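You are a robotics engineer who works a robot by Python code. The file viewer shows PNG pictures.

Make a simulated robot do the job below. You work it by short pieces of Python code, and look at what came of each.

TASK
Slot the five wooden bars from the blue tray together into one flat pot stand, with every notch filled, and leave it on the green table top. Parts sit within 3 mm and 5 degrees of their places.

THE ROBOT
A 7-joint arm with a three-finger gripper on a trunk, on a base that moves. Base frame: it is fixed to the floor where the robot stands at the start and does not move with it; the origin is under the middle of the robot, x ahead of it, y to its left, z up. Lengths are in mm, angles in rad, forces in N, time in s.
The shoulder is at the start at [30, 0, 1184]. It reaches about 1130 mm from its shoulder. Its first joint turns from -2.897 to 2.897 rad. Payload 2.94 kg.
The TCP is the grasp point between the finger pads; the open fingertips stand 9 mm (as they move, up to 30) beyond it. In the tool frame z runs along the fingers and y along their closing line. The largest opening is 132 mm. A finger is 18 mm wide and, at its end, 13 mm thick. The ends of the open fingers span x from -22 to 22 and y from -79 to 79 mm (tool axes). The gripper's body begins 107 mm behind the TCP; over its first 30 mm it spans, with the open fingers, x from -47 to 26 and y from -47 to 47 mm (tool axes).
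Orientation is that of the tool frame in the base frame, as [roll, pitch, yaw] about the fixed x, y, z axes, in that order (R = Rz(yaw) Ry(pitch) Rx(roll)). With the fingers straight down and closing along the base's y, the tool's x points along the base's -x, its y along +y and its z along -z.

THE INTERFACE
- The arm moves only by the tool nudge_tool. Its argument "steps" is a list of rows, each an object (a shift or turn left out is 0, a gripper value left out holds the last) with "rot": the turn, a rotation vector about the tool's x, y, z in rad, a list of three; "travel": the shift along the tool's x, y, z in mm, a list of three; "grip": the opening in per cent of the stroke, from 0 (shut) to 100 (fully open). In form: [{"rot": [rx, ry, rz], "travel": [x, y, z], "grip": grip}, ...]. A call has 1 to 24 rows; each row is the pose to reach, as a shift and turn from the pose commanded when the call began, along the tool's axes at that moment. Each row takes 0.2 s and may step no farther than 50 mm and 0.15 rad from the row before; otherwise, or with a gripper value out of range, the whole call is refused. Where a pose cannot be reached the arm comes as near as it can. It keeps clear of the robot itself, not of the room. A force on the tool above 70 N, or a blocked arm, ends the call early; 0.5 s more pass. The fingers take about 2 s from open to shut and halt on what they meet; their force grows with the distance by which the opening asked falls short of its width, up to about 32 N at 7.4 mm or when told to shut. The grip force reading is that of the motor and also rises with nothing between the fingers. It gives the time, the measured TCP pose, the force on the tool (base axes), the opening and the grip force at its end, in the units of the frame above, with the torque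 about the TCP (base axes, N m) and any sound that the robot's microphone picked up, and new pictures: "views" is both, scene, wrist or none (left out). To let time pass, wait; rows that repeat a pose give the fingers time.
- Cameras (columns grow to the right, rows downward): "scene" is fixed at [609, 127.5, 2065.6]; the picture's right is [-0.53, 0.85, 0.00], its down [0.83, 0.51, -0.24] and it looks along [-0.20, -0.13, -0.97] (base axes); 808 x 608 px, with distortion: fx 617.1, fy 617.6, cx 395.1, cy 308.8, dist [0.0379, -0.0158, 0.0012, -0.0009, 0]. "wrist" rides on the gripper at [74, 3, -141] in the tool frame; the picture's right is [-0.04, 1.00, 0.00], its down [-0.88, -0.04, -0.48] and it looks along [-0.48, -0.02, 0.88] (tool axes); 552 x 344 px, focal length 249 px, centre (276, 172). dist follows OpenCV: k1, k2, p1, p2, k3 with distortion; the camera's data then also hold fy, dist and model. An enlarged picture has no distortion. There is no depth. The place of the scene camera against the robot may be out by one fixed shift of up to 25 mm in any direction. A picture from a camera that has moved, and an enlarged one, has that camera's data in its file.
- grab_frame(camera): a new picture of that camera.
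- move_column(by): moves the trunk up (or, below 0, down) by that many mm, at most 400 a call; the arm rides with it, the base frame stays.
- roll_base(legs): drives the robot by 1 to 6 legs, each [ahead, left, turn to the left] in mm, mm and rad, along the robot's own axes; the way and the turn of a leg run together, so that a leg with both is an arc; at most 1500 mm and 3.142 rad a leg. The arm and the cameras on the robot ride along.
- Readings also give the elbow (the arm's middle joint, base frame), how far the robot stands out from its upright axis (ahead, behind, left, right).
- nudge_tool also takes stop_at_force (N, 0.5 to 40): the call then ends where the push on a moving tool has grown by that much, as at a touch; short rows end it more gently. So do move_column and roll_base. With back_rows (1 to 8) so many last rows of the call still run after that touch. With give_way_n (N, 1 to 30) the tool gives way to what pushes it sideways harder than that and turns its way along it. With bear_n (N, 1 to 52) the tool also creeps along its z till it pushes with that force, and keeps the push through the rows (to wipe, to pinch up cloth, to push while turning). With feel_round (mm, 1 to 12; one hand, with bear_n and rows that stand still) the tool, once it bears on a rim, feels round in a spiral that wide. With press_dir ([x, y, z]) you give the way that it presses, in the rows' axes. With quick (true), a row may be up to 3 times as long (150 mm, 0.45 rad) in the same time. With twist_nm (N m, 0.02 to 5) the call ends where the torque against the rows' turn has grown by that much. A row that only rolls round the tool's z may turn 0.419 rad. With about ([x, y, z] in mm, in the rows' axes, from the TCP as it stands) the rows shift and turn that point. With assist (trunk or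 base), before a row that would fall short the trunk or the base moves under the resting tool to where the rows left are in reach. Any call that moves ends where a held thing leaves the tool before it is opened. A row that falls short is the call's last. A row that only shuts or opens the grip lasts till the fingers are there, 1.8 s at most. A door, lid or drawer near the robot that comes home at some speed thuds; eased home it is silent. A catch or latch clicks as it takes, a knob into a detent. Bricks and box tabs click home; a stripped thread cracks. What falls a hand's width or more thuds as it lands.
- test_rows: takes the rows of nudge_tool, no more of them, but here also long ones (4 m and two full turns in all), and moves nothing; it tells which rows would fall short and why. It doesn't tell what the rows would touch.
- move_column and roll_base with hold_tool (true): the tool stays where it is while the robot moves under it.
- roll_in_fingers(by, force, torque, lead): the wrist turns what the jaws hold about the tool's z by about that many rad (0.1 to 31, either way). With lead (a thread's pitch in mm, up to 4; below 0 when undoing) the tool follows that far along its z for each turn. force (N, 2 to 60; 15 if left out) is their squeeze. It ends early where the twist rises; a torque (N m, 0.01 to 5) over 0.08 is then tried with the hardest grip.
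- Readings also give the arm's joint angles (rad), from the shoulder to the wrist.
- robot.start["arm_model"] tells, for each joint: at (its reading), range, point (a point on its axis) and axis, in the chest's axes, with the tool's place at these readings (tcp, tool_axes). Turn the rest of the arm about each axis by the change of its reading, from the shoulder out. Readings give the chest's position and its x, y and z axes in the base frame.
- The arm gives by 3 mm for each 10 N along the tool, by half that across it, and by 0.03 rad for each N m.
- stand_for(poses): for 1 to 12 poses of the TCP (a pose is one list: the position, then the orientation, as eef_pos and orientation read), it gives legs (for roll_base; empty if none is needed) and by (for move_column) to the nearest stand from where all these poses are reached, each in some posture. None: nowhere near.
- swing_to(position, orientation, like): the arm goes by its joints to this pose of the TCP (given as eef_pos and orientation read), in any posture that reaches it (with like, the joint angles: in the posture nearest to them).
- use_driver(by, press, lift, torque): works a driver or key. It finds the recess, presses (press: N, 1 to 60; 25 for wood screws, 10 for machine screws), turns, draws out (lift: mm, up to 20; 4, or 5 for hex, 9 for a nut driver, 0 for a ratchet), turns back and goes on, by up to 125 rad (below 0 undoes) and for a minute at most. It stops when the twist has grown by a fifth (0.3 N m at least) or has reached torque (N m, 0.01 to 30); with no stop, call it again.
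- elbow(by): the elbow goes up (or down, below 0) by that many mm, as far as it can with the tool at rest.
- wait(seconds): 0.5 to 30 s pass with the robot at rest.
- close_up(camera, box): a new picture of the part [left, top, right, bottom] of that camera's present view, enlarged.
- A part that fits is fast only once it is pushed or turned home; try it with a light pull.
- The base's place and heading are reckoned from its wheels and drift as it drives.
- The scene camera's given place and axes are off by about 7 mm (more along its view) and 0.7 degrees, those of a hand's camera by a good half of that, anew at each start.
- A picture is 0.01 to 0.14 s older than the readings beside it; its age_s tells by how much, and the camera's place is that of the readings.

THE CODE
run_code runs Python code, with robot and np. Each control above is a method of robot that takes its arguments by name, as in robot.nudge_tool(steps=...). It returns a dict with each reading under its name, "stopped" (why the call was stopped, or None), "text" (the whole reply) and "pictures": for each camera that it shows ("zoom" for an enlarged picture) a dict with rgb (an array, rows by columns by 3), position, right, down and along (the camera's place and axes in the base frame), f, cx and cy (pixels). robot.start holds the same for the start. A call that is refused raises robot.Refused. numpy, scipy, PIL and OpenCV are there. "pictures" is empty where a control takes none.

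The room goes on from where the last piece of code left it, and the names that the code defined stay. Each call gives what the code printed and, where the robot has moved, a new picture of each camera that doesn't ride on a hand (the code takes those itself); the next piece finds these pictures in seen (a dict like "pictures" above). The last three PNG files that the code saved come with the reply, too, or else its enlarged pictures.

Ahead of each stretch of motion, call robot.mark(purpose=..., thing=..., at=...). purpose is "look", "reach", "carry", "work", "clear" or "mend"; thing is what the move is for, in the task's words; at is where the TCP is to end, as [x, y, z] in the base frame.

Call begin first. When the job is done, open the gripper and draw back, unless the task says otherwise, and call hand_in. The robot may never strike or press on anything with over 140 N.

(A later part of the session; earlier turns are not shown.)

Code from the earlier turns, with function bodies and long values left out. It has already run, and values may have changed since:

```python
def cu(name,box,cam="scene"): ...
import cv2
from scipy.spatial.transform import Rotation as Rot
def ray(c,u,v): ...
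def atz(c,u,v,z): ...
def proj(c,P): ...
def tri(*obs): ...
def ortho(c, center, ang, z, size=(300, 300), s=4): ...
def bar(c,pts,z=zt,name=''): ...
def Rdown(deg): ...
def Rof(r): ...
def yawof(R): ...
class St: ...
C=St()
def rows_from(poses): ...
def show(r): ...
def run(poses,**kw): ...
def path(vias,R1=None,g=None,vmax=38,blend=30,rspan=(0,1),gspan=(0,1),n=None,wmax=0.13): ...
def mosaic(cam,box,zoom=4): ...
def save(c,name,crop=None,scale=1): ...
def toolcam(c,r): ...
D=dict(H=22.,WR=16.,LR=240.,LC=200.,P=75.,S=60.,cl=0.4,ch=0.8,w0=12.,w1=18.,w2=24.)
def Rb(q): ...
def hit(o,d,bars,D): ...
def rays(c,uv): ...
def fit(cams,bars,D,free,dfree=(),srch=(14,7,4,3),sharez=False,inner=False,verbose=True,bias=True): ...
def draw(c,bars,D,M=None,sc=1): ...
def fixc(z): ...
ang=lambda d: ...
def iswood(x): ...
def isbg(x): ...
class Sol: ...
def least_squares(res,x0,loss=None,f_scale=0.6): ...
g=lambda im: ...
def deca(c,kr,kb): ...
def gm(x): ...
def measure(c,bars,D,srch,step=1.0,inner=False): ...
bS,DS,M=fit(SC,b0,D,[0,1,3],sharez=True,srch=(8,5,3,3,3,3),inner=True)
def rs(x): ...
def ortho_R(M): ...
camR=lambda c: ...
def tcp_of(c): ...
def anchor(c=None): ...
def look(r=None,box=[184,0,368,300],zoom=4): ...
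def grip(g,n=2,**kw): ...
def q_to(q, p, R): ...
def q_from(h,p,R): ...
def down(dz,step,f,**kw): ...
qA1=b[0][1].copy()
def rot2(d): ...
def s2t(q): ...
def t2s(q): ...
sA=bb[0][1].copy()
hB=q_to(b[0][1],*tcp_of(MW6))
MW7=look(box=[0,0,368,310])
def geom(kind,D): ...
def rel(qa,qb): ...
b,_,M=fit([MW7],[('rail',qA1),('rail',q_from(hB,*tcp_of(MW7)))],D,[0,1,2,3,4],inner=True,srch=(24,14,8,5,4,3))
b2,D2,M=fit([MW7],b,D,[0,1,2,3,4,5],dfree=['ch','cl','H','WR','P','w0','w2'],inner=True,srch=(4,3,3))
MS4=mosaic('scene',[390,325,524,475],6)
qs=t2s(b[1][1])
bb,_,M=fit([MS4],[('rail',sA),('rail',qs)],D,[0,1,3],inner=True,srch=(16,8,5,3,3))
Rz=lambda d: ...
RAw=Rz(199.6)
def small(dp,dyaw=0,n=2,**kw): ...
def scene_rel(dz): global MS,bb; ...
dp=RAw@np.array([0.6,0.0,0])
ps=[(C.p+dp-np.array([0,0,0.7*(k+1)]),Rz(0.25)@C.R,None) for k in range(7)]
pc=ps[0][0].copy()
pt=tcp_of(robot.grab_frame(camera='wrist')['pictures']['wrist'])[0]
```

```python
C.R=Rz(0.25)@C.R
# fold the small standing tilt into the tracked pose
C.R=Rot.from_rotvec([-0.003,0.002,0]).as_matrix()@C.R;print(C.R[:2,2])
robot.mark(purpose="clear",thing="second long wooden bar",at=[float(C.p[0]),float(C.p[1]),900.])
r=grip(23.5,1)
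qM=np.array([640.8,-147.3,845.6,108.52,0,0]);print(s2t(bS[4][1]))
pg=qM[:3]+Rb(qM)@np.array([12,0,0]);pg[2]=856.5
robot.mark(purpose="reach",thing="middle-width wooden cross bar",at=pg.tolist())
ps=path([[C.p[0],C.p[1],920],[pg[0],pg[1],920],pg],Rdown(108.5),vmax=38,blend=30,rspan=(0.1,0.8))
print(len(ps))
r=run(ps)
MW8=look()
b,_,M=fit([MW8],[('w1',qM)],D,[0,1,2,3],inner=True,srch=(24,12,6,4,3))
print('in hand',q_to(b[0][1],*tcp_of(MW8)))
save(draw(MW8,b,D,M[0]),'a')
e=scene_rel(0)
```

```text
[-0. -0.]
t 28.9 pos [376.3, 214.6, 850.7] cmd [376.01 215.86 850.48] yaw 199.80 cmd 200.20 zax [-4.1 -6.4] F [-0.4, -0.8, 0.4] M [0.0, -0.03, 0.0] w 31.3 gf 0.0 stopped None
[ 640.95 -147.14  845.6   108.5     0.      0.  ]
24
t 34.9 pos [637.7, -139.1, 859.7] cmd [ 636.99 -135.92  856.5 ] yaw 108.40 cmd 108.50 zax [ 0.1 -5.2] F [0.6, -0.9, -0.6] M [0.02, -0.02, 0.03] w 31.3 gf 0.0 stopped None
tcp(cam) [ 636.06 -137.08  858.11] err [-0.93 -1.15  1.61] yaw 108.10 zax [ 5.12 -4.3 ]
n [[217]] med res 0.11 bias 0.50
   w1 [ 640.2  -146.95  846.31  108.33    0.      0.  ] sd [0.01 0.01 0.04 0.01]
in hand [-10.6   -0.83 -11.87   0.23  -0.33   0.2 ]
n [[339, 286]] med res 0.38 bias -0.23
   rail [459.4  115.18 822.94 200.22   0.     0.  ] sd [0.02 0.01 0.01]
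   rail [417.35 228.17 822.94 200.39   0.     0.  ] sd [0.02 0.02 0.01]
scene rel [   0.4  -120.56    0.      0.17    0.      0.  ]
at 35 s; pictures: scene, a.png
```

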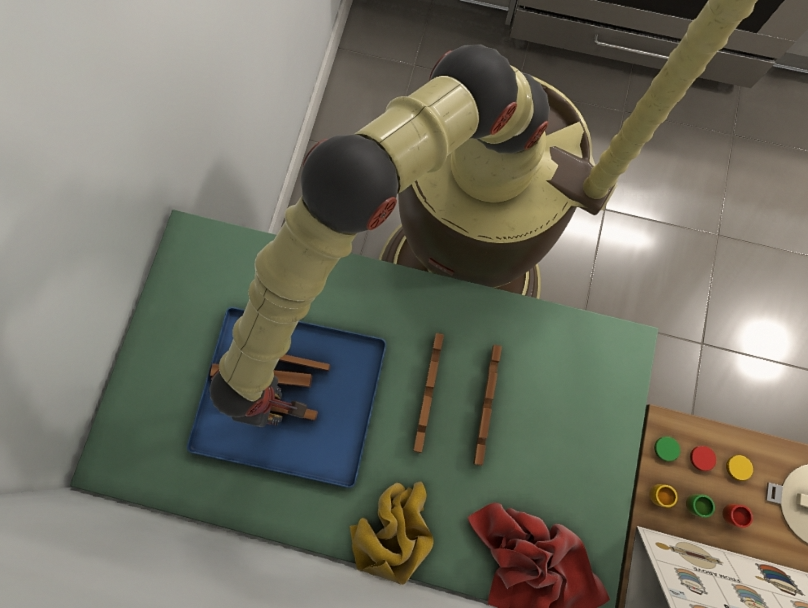

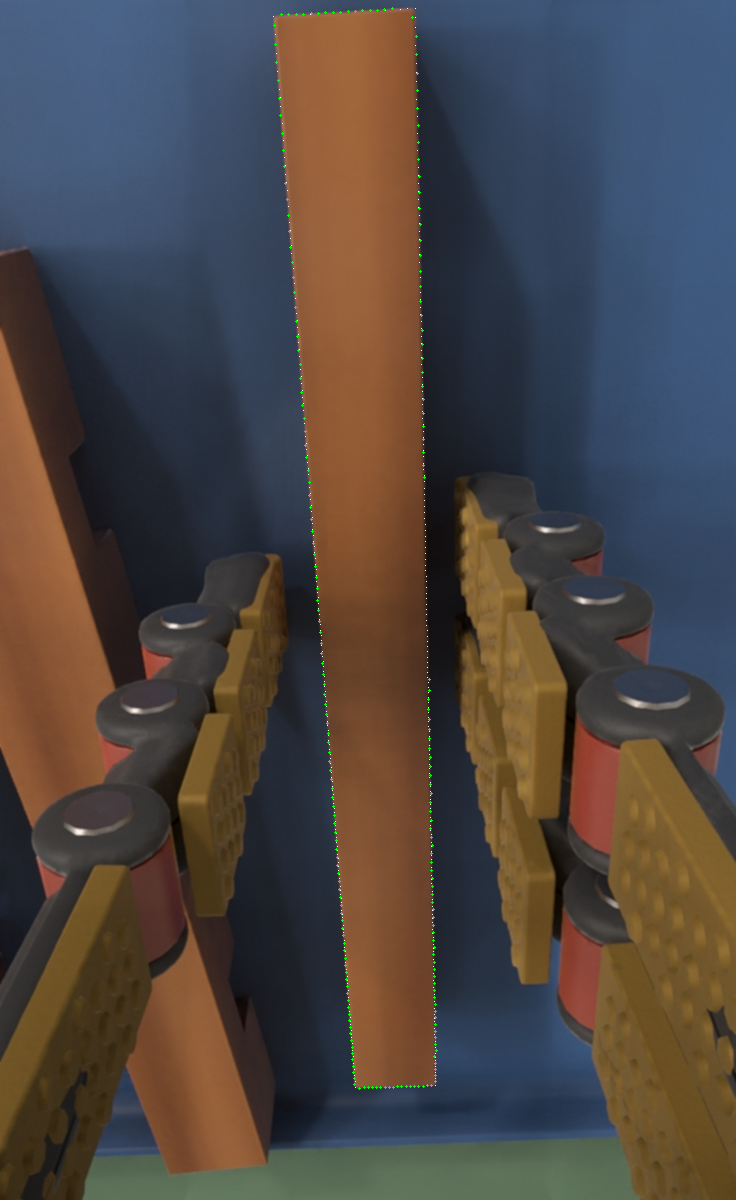

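```python
r=grip(7,1)
assert r['gripper_force']>15 and 14<r['width']<20
MW9=look()
b,_,M=fit([MW9],b,D,[0,1,2,3],inner=True,srch=(12,6,4,3))
hM=q_to(b[0][1],*tcp_of(MW9));print('in hand',hM)
qRA=np.array([452,114.4,842.7,199.6,0,0]);qRB=np.r_[qRA[:3]+Rb(qRA)@np.array([0.2,-120.56,0]),199.78,0,0]
cS=(qRA[:3]+qRB[:3])/2
pp=cS-Rz(109.7)@hM[:3];print(pp)
robot.mark(purpose="carry",thing="middle-width wooden cross bar",at=pp.tolist())
ps=path([[C.p[0],C.p[1],925],[pp[0],pp[1],925],pp+[0,0,30]],Rdown(109.7),vmax=34,blend=30,rspan=(0.14,0.88))
print(len(ps))
r=run(ps)
def look_joint(kind,h,others=(),srch=(24,12,6,4,3),name='a'):
    global MJ,bj
    MJ=mosaic('wrist',[0,0,552,310],4);p,R=tcp_of(MJ)
    bars=[('rail',qRA),('rail',qRB),(kind,q_from(h,p,R))]+list(others)
    bj,_,M=fit([MJ],bars,D,[0,1,2,3],inner=True,srch=srch)
    save(draw(MJ,bj,D,M[0]),name,scale=0.7)
    print('tcp',p,'err',p-C.p,'yaw %.2f'%yawof(R),'zax',R[:2,2]*1000,'hand',q_to(bj[2][1],p,R))
    return joint_err(bj)
def joint_err(bj,i=2):
    kind,q=bj[i];x={'w0':-75,'w1':0,'w2':75}[kind]
    N=[bj[j][1][:3]+Rb(bj[j][1])@np.array([x,0,0]) for j in(0,1)]
    Q=[q[:3]+Rb(q)@np.array([s,0,0]) for s in(-60,60)]
    Ry=Rz(q[3]);E=[Ry.T@(n-k) for n,k in zip(N,Q)]
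    dy=np.degrees((E[1][1]-E[0][1])/120)
    print(kind,'need (along,across,z) at A',E[0],'at B',E[1],'dyaw %.2f'%dy)
    return Ry@((E[0]+E[1])/2),dy
dp,dy=look_joint('w1',hM)
```

```text
t 35.8 pos [636.9, -138.9, 857.7] cmd [ 636.99 -135.92  856.5 ] yaw 108.40 cmd 108.50 zax [ 0.1 -5.2] F [-0.7, 0.1, 0.1] M [-0.02, 0.0, -0.01] w 17.9 gf 26.7 stopped None
tcp(cam) [ 637.62 -138.47  857.25] err [ 0.63 -2.55  0.75] yaw 108.26 zax [ 3.44 -3.96]
n [[178]] med res 0.11 bias 0.44
   w1 [ 640.59 -147.53  846.54  108.4     0.      0.  ] sd [0.22 0.7  0.66 0.01]
in hand [ -9.49   0.04 -10.76   0.14  -0.28   0.12]
[428.52 180.1  853.46]
21
t 41.2 pos [429.6, 177.8, 884.3] cmd [428.52 180.1  883.46] yaw 109.32 cmd 109.70 zax [-3.  -5.3] F [0.0, -0.6, -0.6] M [-0.01, -0.01, 0.03] w 17.9 gf 26.8 stopped None
n [[281, 275, 169]] med res 0.28 bias -0.37
   rail [452.76 115.5  841.95 199.6    0.     0.  ] sd [0.02 0.02 0.03 0.01]
   rail [412.29 228.92 842.44 199.74   0.     0.  ] sd [0.01 0.01 0.03 0.01]
   w1 [432.5  172.12 874.12 109.26  -0.18   0.21] sd [0.06 0.18 0.15 0.01]
tcp [429.83 180.02 883.73] err [ 1.31 -0.08  0.27] yaw 109.17 zax [-1.   -2.15] hand [-8.32  0.06 -9.62  0.09 -0.28  0.12]
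w1 need (along,across,z) at A [ -0.14  -0.45 -31.98] at B [  0.28   0.33 -31.87] dyaw 0.37
at 41 s; pictures: scene, a.png
```

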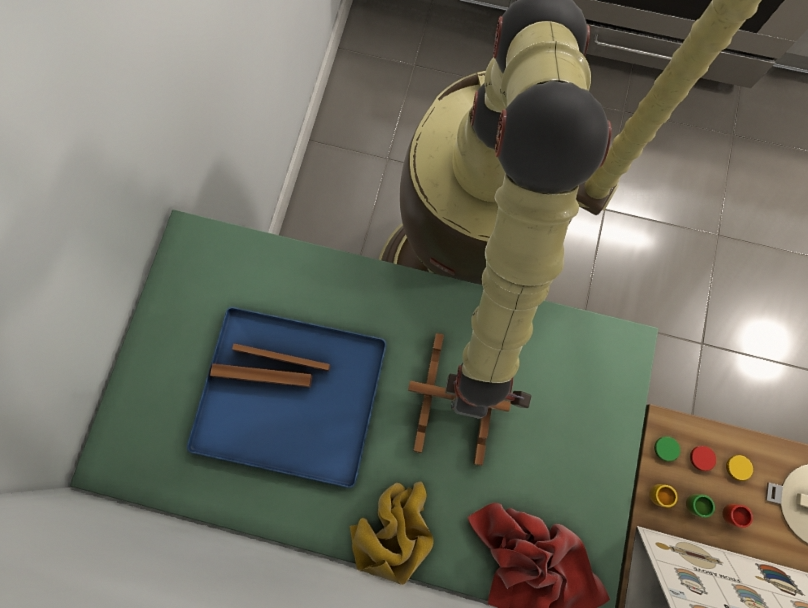

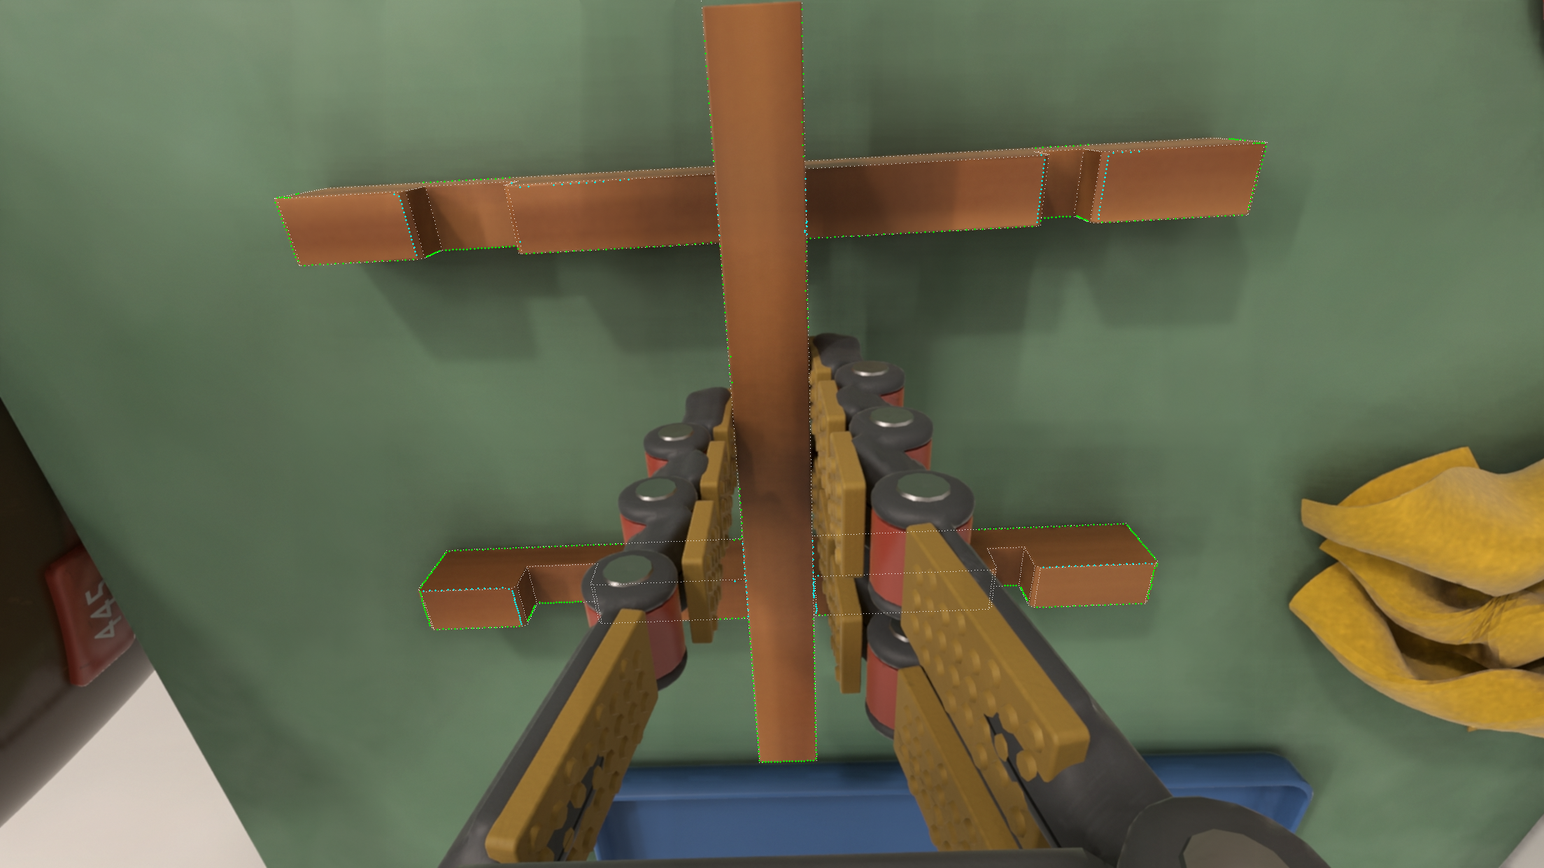

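```python
def pad(c,n=30):
    im=c['rgb'][1:];return {**c,'rgb':cv2.copyMakeBorder(im,n+1,0,0,0,cv2.BORDER_REPLICATE),'cy':c['cy']+n}
MJp=pad(MJ)
bj,_,M=fit([MJp],bj,D,[0,1,2,3],inner=True,srch=(12,6,4,3))
print('hand',q_to(bj[2][1],*tcp_of(MJ)));joint_err(bj)
save(draw(MJp,bj,D,M[0]),'a',(900,0,1300,400),2)
def scene_joint(kind,h,others=(),name='b'):
    global MS,bs
    MS=mosaic('scene',[390,325,524,475],6)
    x={'w0':-75,'w1':0,'w2':75}[kind]
    rl=rel(bj[0][1],bj[2][1]);q=np.r_[bb[0][1][:3]+Rb(bb[0][1])@rl[:3],bb[0][1][3]+rl[3],0,0];q[2]=sA[2]+h
    bs,_,M=fit([MS],[bb[0],bb[1],(kind,q)]+list(others),D,[0,1,3],inner=True,srch=(10,6,4,3,3))
    save(draw(MS,bs,D,M[0],1.3),name)
    return joint_err(bs)
scene_joint('w1',bj[2][1][2]-842.2)
```

```text
n [[281, 275, 169]] med res 0.28 bias -0.37
   rail [452.76 115.5  841.95 199.6    0.     0.  ] sd [0.02 0.02 0.03 0.01]
   rail [412.29 228.92 842.44 199.74   0.     0.  ] sd [0.01 0.01 0.03 0.01]
   w1 [432.5  172.12 874.12 109.26  -0.18   0.21] sd [0.06 0.18 0.15 0.01]
hand [-8.32  0.06 -9.63  0.09 -0.28  0.12]
w1 need (along,across,z) at A [ -0.14  -0.45 -31.98] at B [  0.28   0.33 -31.87] dyaw 0.37
n [[314, 109, 81]] med res 0.23 bias -0.03
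   rail [459.42 115.06 822.94 200.2    0.     0.  ] sd [0.02 0.01 0.01]
   rail [417.64 228.02 822.94 200.5    0.     0.  ] sd [0.03 0.05 0.04]
   w1 [439.27 169.8  854.86 109.86   0.     0.  ] sd [0.03 0.04 0.02]
w1 need (along,across,z) at A [  1.67  -0.36 -31.92] at B [  2.1    0.56 -31.92] dyaw 0.44
at 41 s; pictures: a.png, b.png
```

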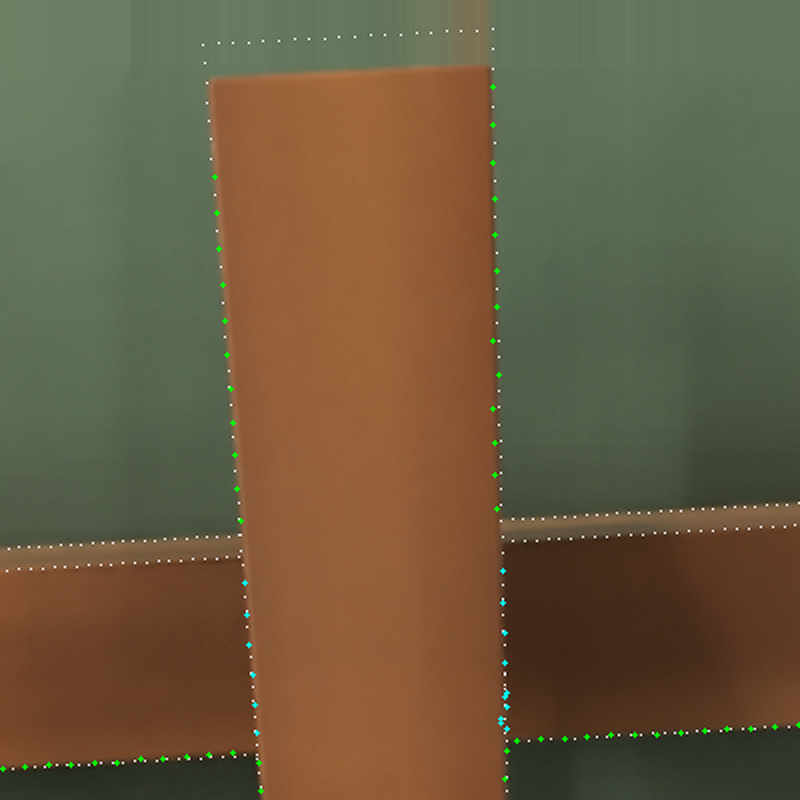

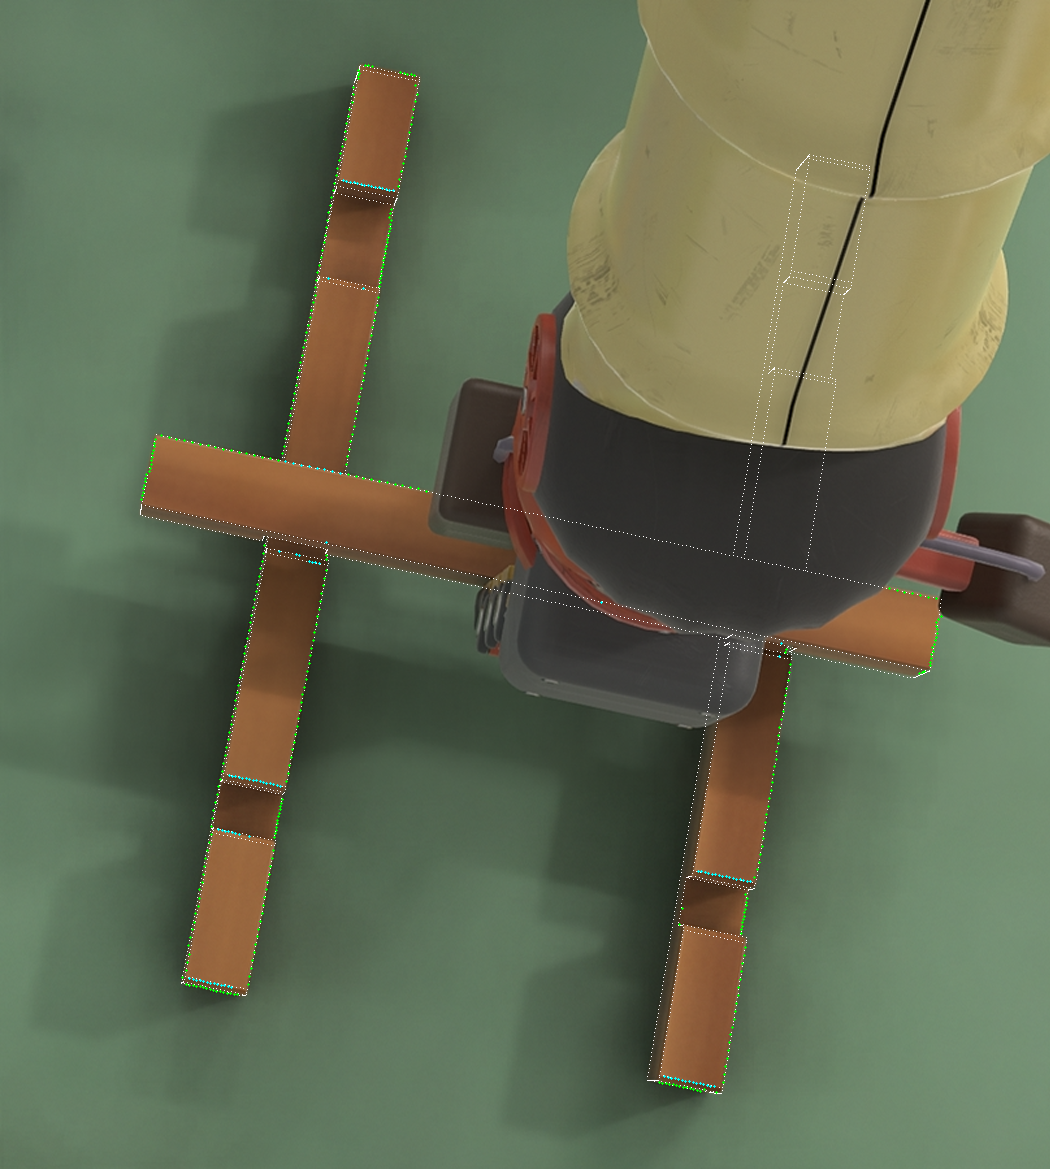

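```python
def pad(c,n=30):
    im=c['rgb'];top=np.tile(np.median(im[1,im.shape[1]//2-200:im.shape[1]//2+200],axis=0).astype(np.uint8),(n,im.shape[1],1))
    return {**c,'rgb':np.vstack([top,im]),'cy':c['cy']+n}
hM[[0,2]]=[-10.6,-11.9]
MJp=pad(MJ)
bj,_,M=fit([MJp],[bj[0],bj[1],('w1',q_from(hM,*tcp_of(MJ)))],D,[0,1,2,3],inner=True,srch=(12,6,4,3))
hM=q_to(bj[2][1],*tcp_of(MJ));print('hand',hM);dp,dy=joint_err(bj)
def look_joint(kind,h,others=(),srch=(24,12,6,4,3),name='a'):
    global MJ,bj
    MJ=pad(mosaic('wrist',[0,0,552,310],4));p,R=tcp_of(MJ)
    bars=[('rail',qRA),('rail',qRB),(kind,q_from(h,p,R))]+list(others)
    bj,_,M=fit([MJ],bars,D,[0,1,2,3],inner=True,srch=srch)
    save(draw(MJ,bj,D,M[0]),name,scale=0.7)
    print('tcp',p,'err',p-C.p,'yaw %.2f'%yawof(R),'zax',R[:2,2]*1000,'hand',q_to(bj[2][1],p,R))
    return joint_err(bj)
assert 1.4<np.linalg.norm(dp[:2])<2.9
R1=Rz(0.4)@C.R;d=np.r_[dp[:2]*0.93,0]
r=run([(C.p+d*0.7-[0,0,1],R1,None),(C.p+d-[0,0,3],R1,None),(C.p+d-[0,0,7],R1,None),(C.p+d-[0,0,11.5],R1,None),(C.p+d-[0,0,15],R1,None)],stop_at_force=5)
dp,dy=look_joint('w1',hM)
scene_joint('w1',bj[2][1][2]-(bj[0][1][2]+bj[1][1][2])/2)
```

```text
n [[280, 286, 187]] med res 0.33 bias -0.22
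   rail [452.76 115.46 841.9  199.61   0.     0.  ] sd [0.02 0.02 0.03 0.01]
   rail [412.29 228.94 842.42 199.74   0.     0.  ] sd [0.01 0.01 0.02 0.01]
   w1 [432.97 170.64 872.83 109.27  -0.18   0.21] sd [0.01 0.01 0.03 0.01]
hand [ -9.87   0.1  -10.92   0.1   -0.28   0.12]
w1 need (along,across,z) at A [  1.38  -0.47 -30.75] at B [  1.85   0.28 -30.6 ] dyaw 0.36
t 42.6 pos [428.9, 180.4, 869.8] cmd [428.11 181.54 868.46] yaw 109.84 cmd 110.10 zax [ 3.1 -1. ] F [-0.6, -0.1, -1.5] M [-0.01, 0.03, -0.01] w 17.9 gf 26.7 stopped None
n [[304, 296, 186]] med res 0.34 bias -0.37
   rail [452.24 114.85 843.71 199.57   0.     0.  ] sd [0.02 0.02 0.03 0.01]
   rail [411.57 228.28 843.77 199.71   0.     0.  ] sd [0.01 0.01 0.02 0.01]
   w1 [432.21 170.65 859.74 109.77  -0.12  -0.04] sd [0.01 0.01 0.04 0.01]
tcp [428.94 179.97 870.59] err [ 0.83 -1.57  2.13] yaw 109.65 zax [ 3.44 -1.63] hand [ -9.84   0.09 -10.88   0.12  -0.28   0.12]
w1 need (along,across,z) at A [  0.71   0.02 -15.9 ] at B [  1.22  -0.08 -16.1 ] dyaw -0.05
n [[313, 110, 82]] med res 0.20 bias -0.02
   rail [460.06 115.11 822.94 200.17   0.     0.  ] sd [0.02 0.01 0.01]
   rail [417.98 228.23 822.94 200.39   0.     0.  ] sd [0.03 0.05 0.04]
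   w1 [439.16 170.57 838.94 110.55   0.     0.  ] sd [0.03 0.04 0.02]
w1 need (along,across,z) at A [  0.74  -0.1  -16.  ] at B [  1.43  -0.41 -16.  ] dyaw -0.15
at 43 s; pictures: scene, a.png, b.png
```

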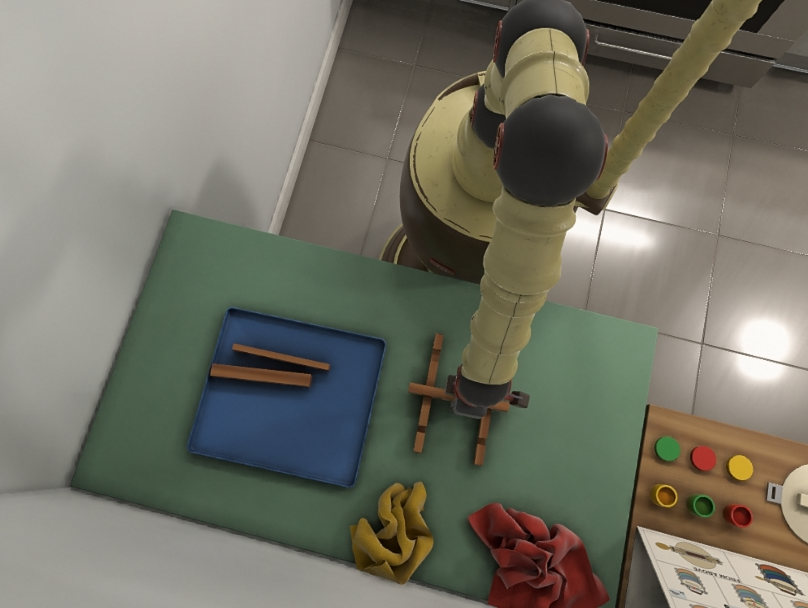

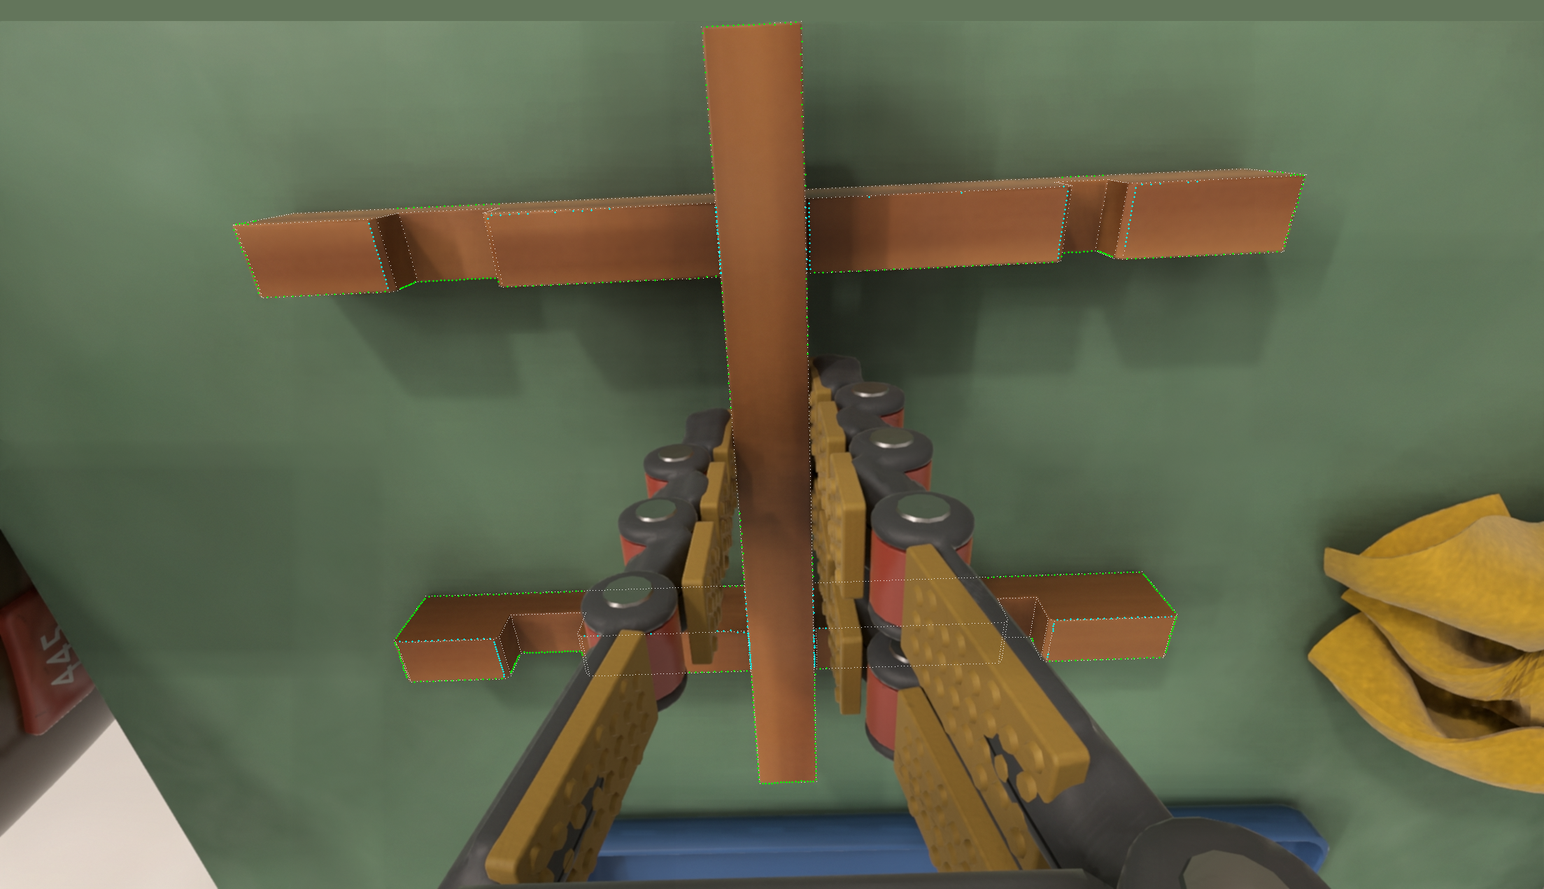

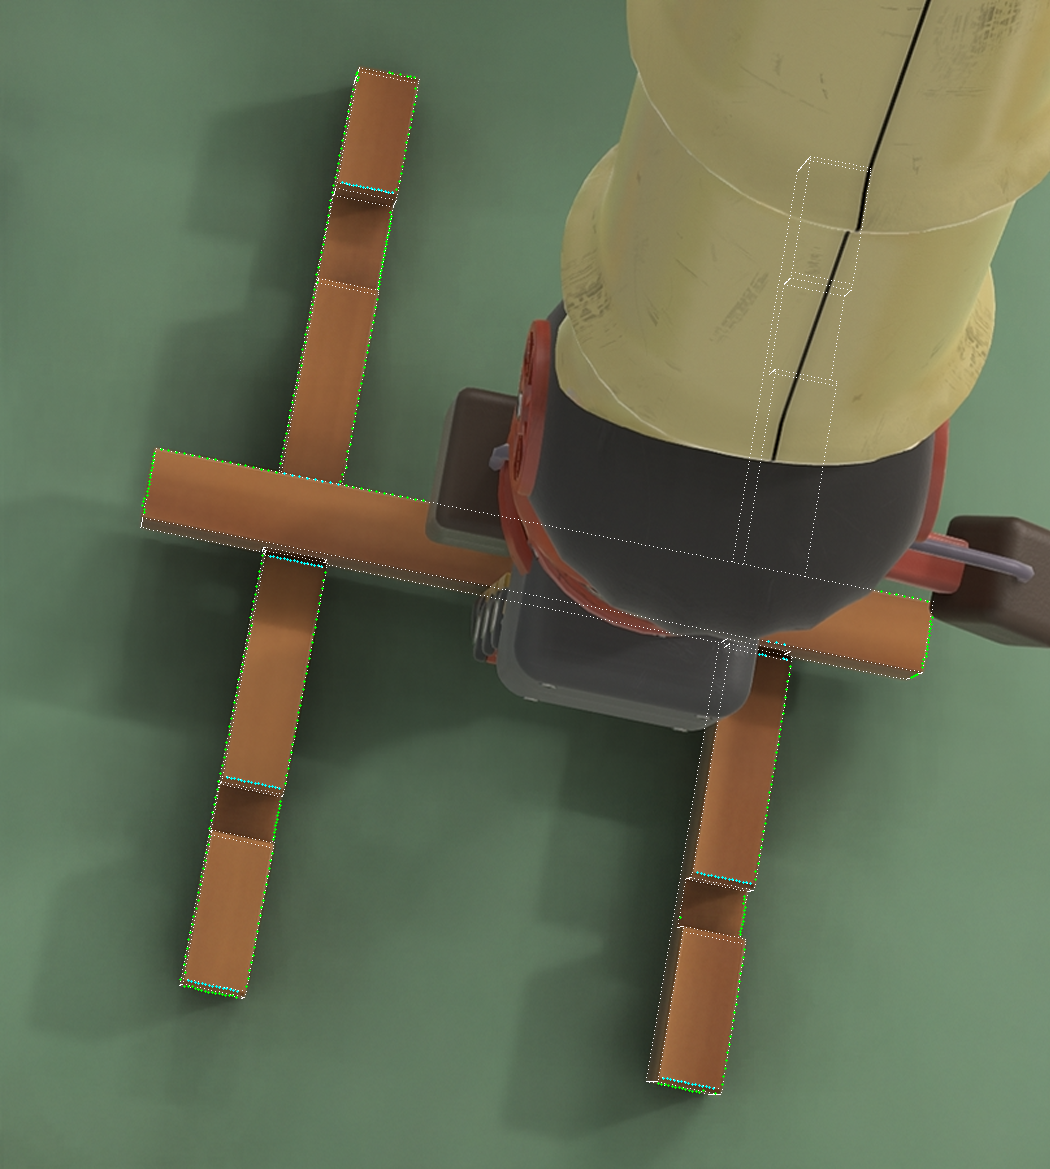

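```python
def tcpnow(): return tcp_of(robot.grab_frame(camera='wrist')['pictures']['wrist'])[0]
def insert(d,dyaw,zs,f):
    p0=C.p+np.r_[d[:2],0];R1=Rz(dyaw)@C.R;z0=tcpnow()[2]-C.p[2]
    r=run([(p0-[0,0,z],R1,None) for z in zs],stop_at_force=f)
    if r['stopped']: C.p=np.r_[p0[:2],tcpnow()[2]-0.5];C.R=R1
    if 'sound' in r['text'] or 'click' in r['text']: print(r['text'])
    return r
robot.mark(purpose="work",thing="middle-width wooden cross bar",at=[float(C.p[0]),float(C.p[1]),853.])
r=insert(dp*1.1,0,[0.8,2,3.3,4.6,6,8,10,12,14,15.3,16.5,17.5,18.5,19.5],10)
dp,dy=look_joint('w1',hM)
```

```text
clock: 46.3
eef_pos: [428.6, 181.2, 854.2]
orientation: [3.139, 0.004, 1.917]
ft_force: [0.3, 0.1, 0.0]
moment: [-0.03, 0.0, 0.01]
width: 17.9
gripper_force: 26.6
joint angles: [-0.426, 0.209, 0.742, 1.843, -0.009, 0.342, 1.658]
elbow: [260.4, 105.9, 1498.4]
joints allow a turn about the tool's z of: [1.222, -4.538]
trunk travel left (down, up): [-248.0, 292.0]
robot x, y, heading: [-0.5, 1.5, -0.001]
stands out: [491.0, 270.0, 278.0, 270.0]
chest position: [5.5, 2.9, 1183.6]
chest axes: [[1.0, 0.0, -0.0038], [0.0, 1.0, -0.0024], [0.0038, 0.0024, 1.0]]
stopped in row 14: the force on the tool changed by as much as was asked; the commanded pose now lies on the row's line, as far along as the tool got
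t 46.3 pos [428.6, 181.2, 854.2] cmd [428.6 181.2 854.2] yaw 109.84 cmd 110.10 zax [ 3.8 -2.9] F [0.3, 0.1, 0.0] M [-0.03, 0.0, 0.01] w 17.9 gf 26.6 stopped stopped in row 14: the force on the tool changed by as much as was asked; the commanded pose now lies on the row's line, as far along as the tool got
n [[301, 280, 184]] med res 0.30 bias -0.40
   rail [452.73 114.38 841.81 199.76   0.     0.  ] sd [0.01 0.02 0.03 0.01]
   rail [412.24 227.39 842.11 199.76   0.     0.  ] sd [0.01 0.01 0.02 0.  ]
   w1 [432.24 171.15 842.1  109.77  -0.14  -0.05] sd [0.01 0.01 0.04 0.01]
tcp [428.96 180.45 852.87] err [ 1.18 -2.1   0.5 ] yaw 109.73 zax [ 3.59 -1.32] hand [ -9.83   0.09 -10.8    0.04  -0.28   0.12]
w1 need (along,across,z) at A [-0.36 -0.08 -0.14] at B [-0.31 -0.21 -0.13] dyaw -0.06
at 46 s; pictures: scene, a.png
```

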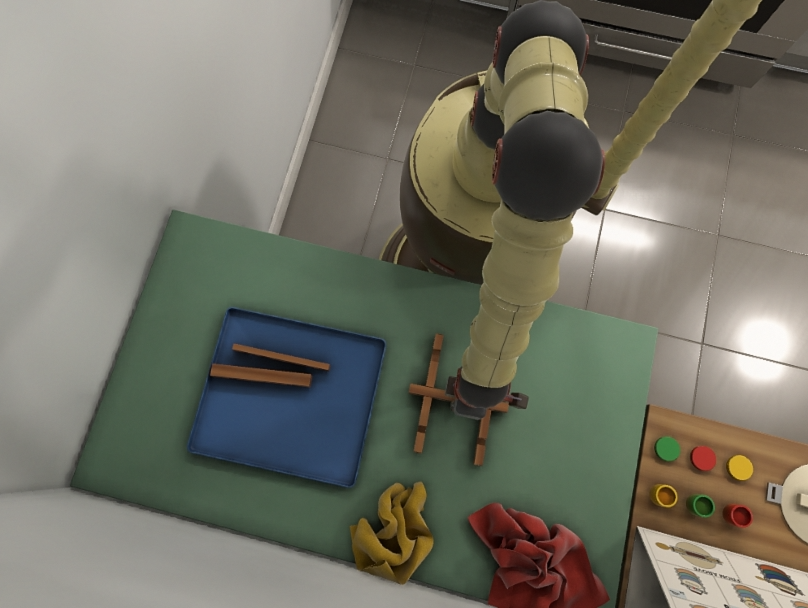

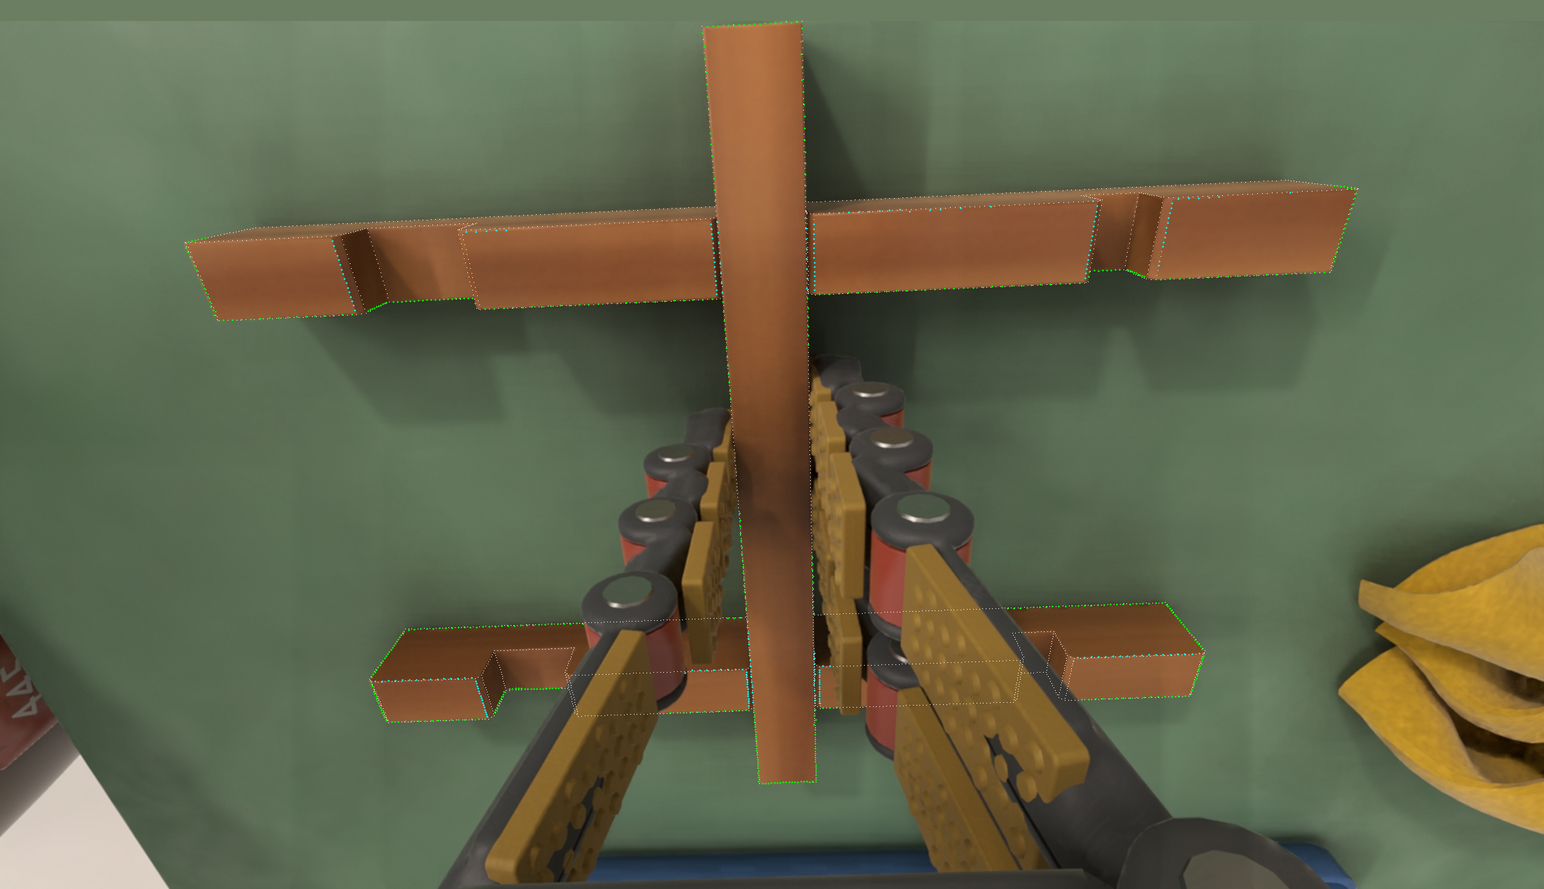

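```python
qRA,qRB,qMs=[x[1].copy() for x in bj];qMs[4:]=0
for q in(qRA,qRB,qMs): q[2]=842.4
robot.mark(purpose="clear",thing="middle-width wooden cross bar",at=[float(C.p[0]),float(C.p[1]),900.])
r=grip(26,1)
qW=np.array([598.2,-190.6,845.8,114.8,0,0]);print(s2t(bS[3][1]))
pg=qW[:3]+Rb(qW)@np.array([14,0,0]);pg[2]=856.0
robot.mark(purpose="reach",thing="wide wooden cross bar",at=pg.tolist())
ps=path([[C.p[0],C.p[1],922],[pg[0],pg[1],925],pg],Rdown(114.9),vmax=34,blend=28,rspan=(0.1,0.8))
print(len(ps))
r=run(ps)
MW8=pad(look())
b,_,M=fit([MW8],[('w2',qW)],D,[0,1,2,3],inner=True,srch=(24,24,12,6,4,3))
print('in hand',q_to(b[0][1],*tcp_of(MW8)))
save(draw(MW8,b,D,M[0]),'a')
```

```text
t 47.2 pos [427.3, 180.4, 853.3] cmd [427.78 182.55 852.37] yaw 109.84 cmd 110.10 zax [ 1.9 -3.6] F [-0.9, -0.6, -0.2] M [-0.01, -0.04, 0.04] w 34.4 gf 0.0 stopped None
[ 598.38 -190.44  845.6   114.79    0.      0.  ]
23
t 52.8 pos [591.3, -180.0, 859.2] cmd [ 592.33 -177.89  856.  ] yaw 114.42 cmd 114.90 zax [ 2.2 -3.4] F [0.2, 0.5, -0.3] M [0.03, 0.03, 0.0] w 34.4 gf 0.0 stopped None
tcp(cam) [ 590.22 -177.89  856.72] err [-2.11 -0.    0.72] yaw 114.21 zax [ 2.93 -0.49]
n [[216]] med res 0.10 bias 0.57
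   w2 [ 597.94 -189.63  845.    114.64    0.      0.  ] sd [0.01 0.01 0.04 0.01]
in hand [-13.85  -2.2  -11.74   0.43  -0.1    0.14]
at 53 s; pictures: scene, a.png
```

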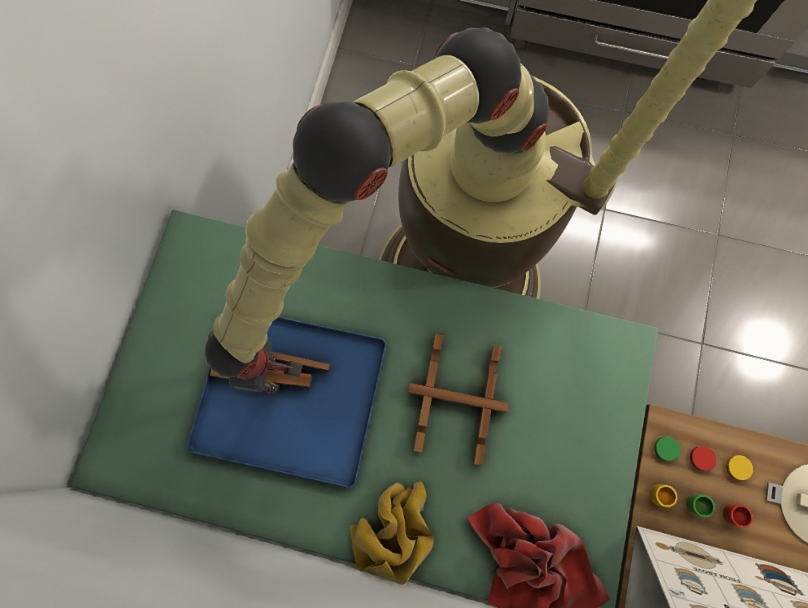

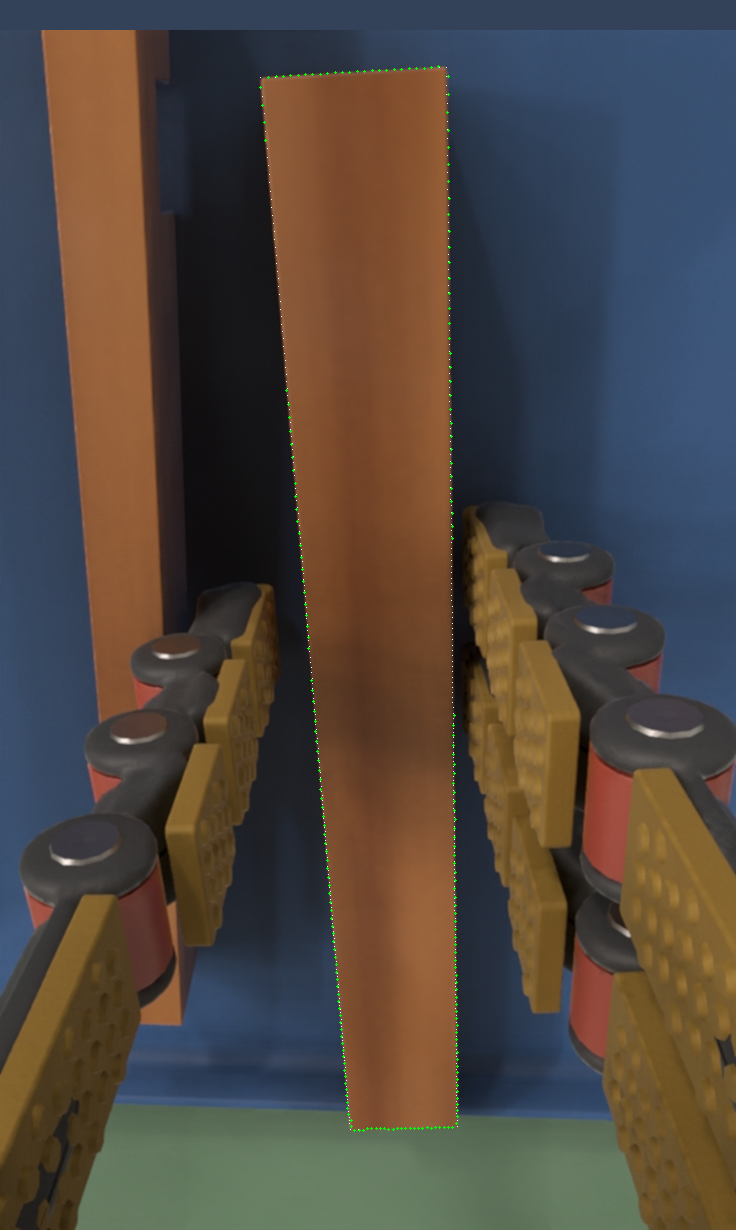

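```python
MS=mosaic('scene',[390,325,524,475],6)
q=bs[2][1].copy();q[2]=sA[2]
bs,_,M=fit([MS],[bs[0],bs[1],('w1',q)],D,[0,1,3],inner=True,srch=(10,6,4,3,3));bb=bs[:2];sM=bs[2]
r=grip(12,1)
assert r['gripper_force']>15 and 20<r['width']<26
MW9=pad(look())
h0=q_to(b[0][1],*tcp_of(MW8));h0[[1,3]]=0.05
b,_,M=fit([MW9],[('w2',q_from(h0,*tcp_of(MW9)))],D,[0,1,2,3],inner=True,srch=(20,12,6,4,3))
hW=q_to(b[0][1],*tcp_of(MW9));print('in hand',hW)
cS=(qRA[:3]+qRB[:3])/2
pp=cS+Rz(199.76)@np.array([75,0,0])-Rz(109.76)@hW[:3]-np.array([1.0,-1.2,0]);print(pp)
robot.mark(purpose="carry",thing="wide wooden cross bar",at=pp.tolist())
ps=path([[C.p[0],C.p[1],925],[pp[0],pp[1],925],pp+[0,0,28]],Rdown(110.1),vmax=34,blend=30,rspan=(0.14,0.88))
print(len(ps))
r=run(ps)
dp,dy=look_joint('w2',hW,[('w1',qMs)])
dps,dys=scene_joint('w2',bj[2][1][2]-(bj[0][1][2]+bj[1][1][2])/2,[sM])
```

```text
n [[326, 263, 167]] med res 0.28 bias -0.26
   rail [460.1  115.07 822.94 200.42   0.     0.  ] sd [0.02 0.02 0.01]
   rail [417.84 227.68 822.94 200.4    0.     0.  ] sd [0.02 0.02 0.01]
   w1 [438.74 170.63 822.94 110.48   0.     0.  ] sd [0.02 0.03 0.02]
t 53.9 pos [591.7, -179.6, 859.6] cmd [ 592.33 -177.89  856.  ] yaw 114.59 cmd 114.90 zax [ 1.4 -1.6] F [0.6, 0.3, 1.0] M [0.02, 0.0, 0.02] w 23.9 gf 26.2 stopped None
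tcp(cam) [ 590.58 -177.47  857.14] err [-1.74  0.42  1.14] yaw 114.47 zax [1.86 0.15]
n [[182]] med res 0.11 bias 0.56
   w2 [ 596.41 -190.34  845.11  114.48   -0.06    0.04] sd [0.01 0.01 0.04 0.01]
in hand [-14.11   0.04 -12.04   0.01  -0.1    0.14]
[356.17 160.03 854.44]
22
t 59.4 pos [357.0, 158.3, 883.8] cmd [356.17 160.03 882.44] yaw 109.72 cmd 110.10 zax [-1.1 -4.6] F [-0.3, 0.2, -1.9] M [-0.02, 0.0, -0.01] w 23.9 gf 25.5 stopped None
n [[240, 202, 203, 207]] med res 0.23 bias -0.56
   rail [451.91 115.55 843.31 199.77   0.     0.  ] sd [0.07 0.04 0.07 0.01]
   rail [411.58 228.22 843.15 199.77   0.     0.  ] sd [0.01 0.01 0.03 0.01]
   w2 [361.56 146.21 871.8  109.72   0.14   0.28] sd [0.01 0.01 0.03 0.01]
   w1 [431.94 171.64 842.35 109.79   0.     0.  ] sd [0.06 0.03 0.16 0.01]
tcp [356.8  159.74 883.51] err [ 0.63 -0.29  1.07] yaw 109.63 zax [-0.94 -4.63] hand [-14.29   0.03 -11.76   0.09  -0.1    0.14]
w2 need (along,across,z) at A [  0.58   0.3  -28.64] at B [  0.25   0.25 -28.51] dyaw -0.03
n [[275, 164, 116, 164]] med res 0.17 bias -0.03
   rail [460.01 114.92 822.94 200.43   0.     0.  ] sd [0.02 0.02 0.01]
   rail [418.1  227.66 822.94 200.43   0.     0.  ] sd [0.02 0.02 0.02]
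   w2 [368.62 144.73 851.51 110.34   0.     0.  ] sd [0.03 0.03 0.02]
   w1 [438.79 170.69 822.94 110.49   0.     0.  ] sd [0.02 0.03 0.02]
w2 need (along,across,z) at A [  0.17  -0.33 -28.57] at B [  0.43  -0.22 -28.57] dyaw 0.06
at 59 s; pictures: scene, a.png, b.png
```

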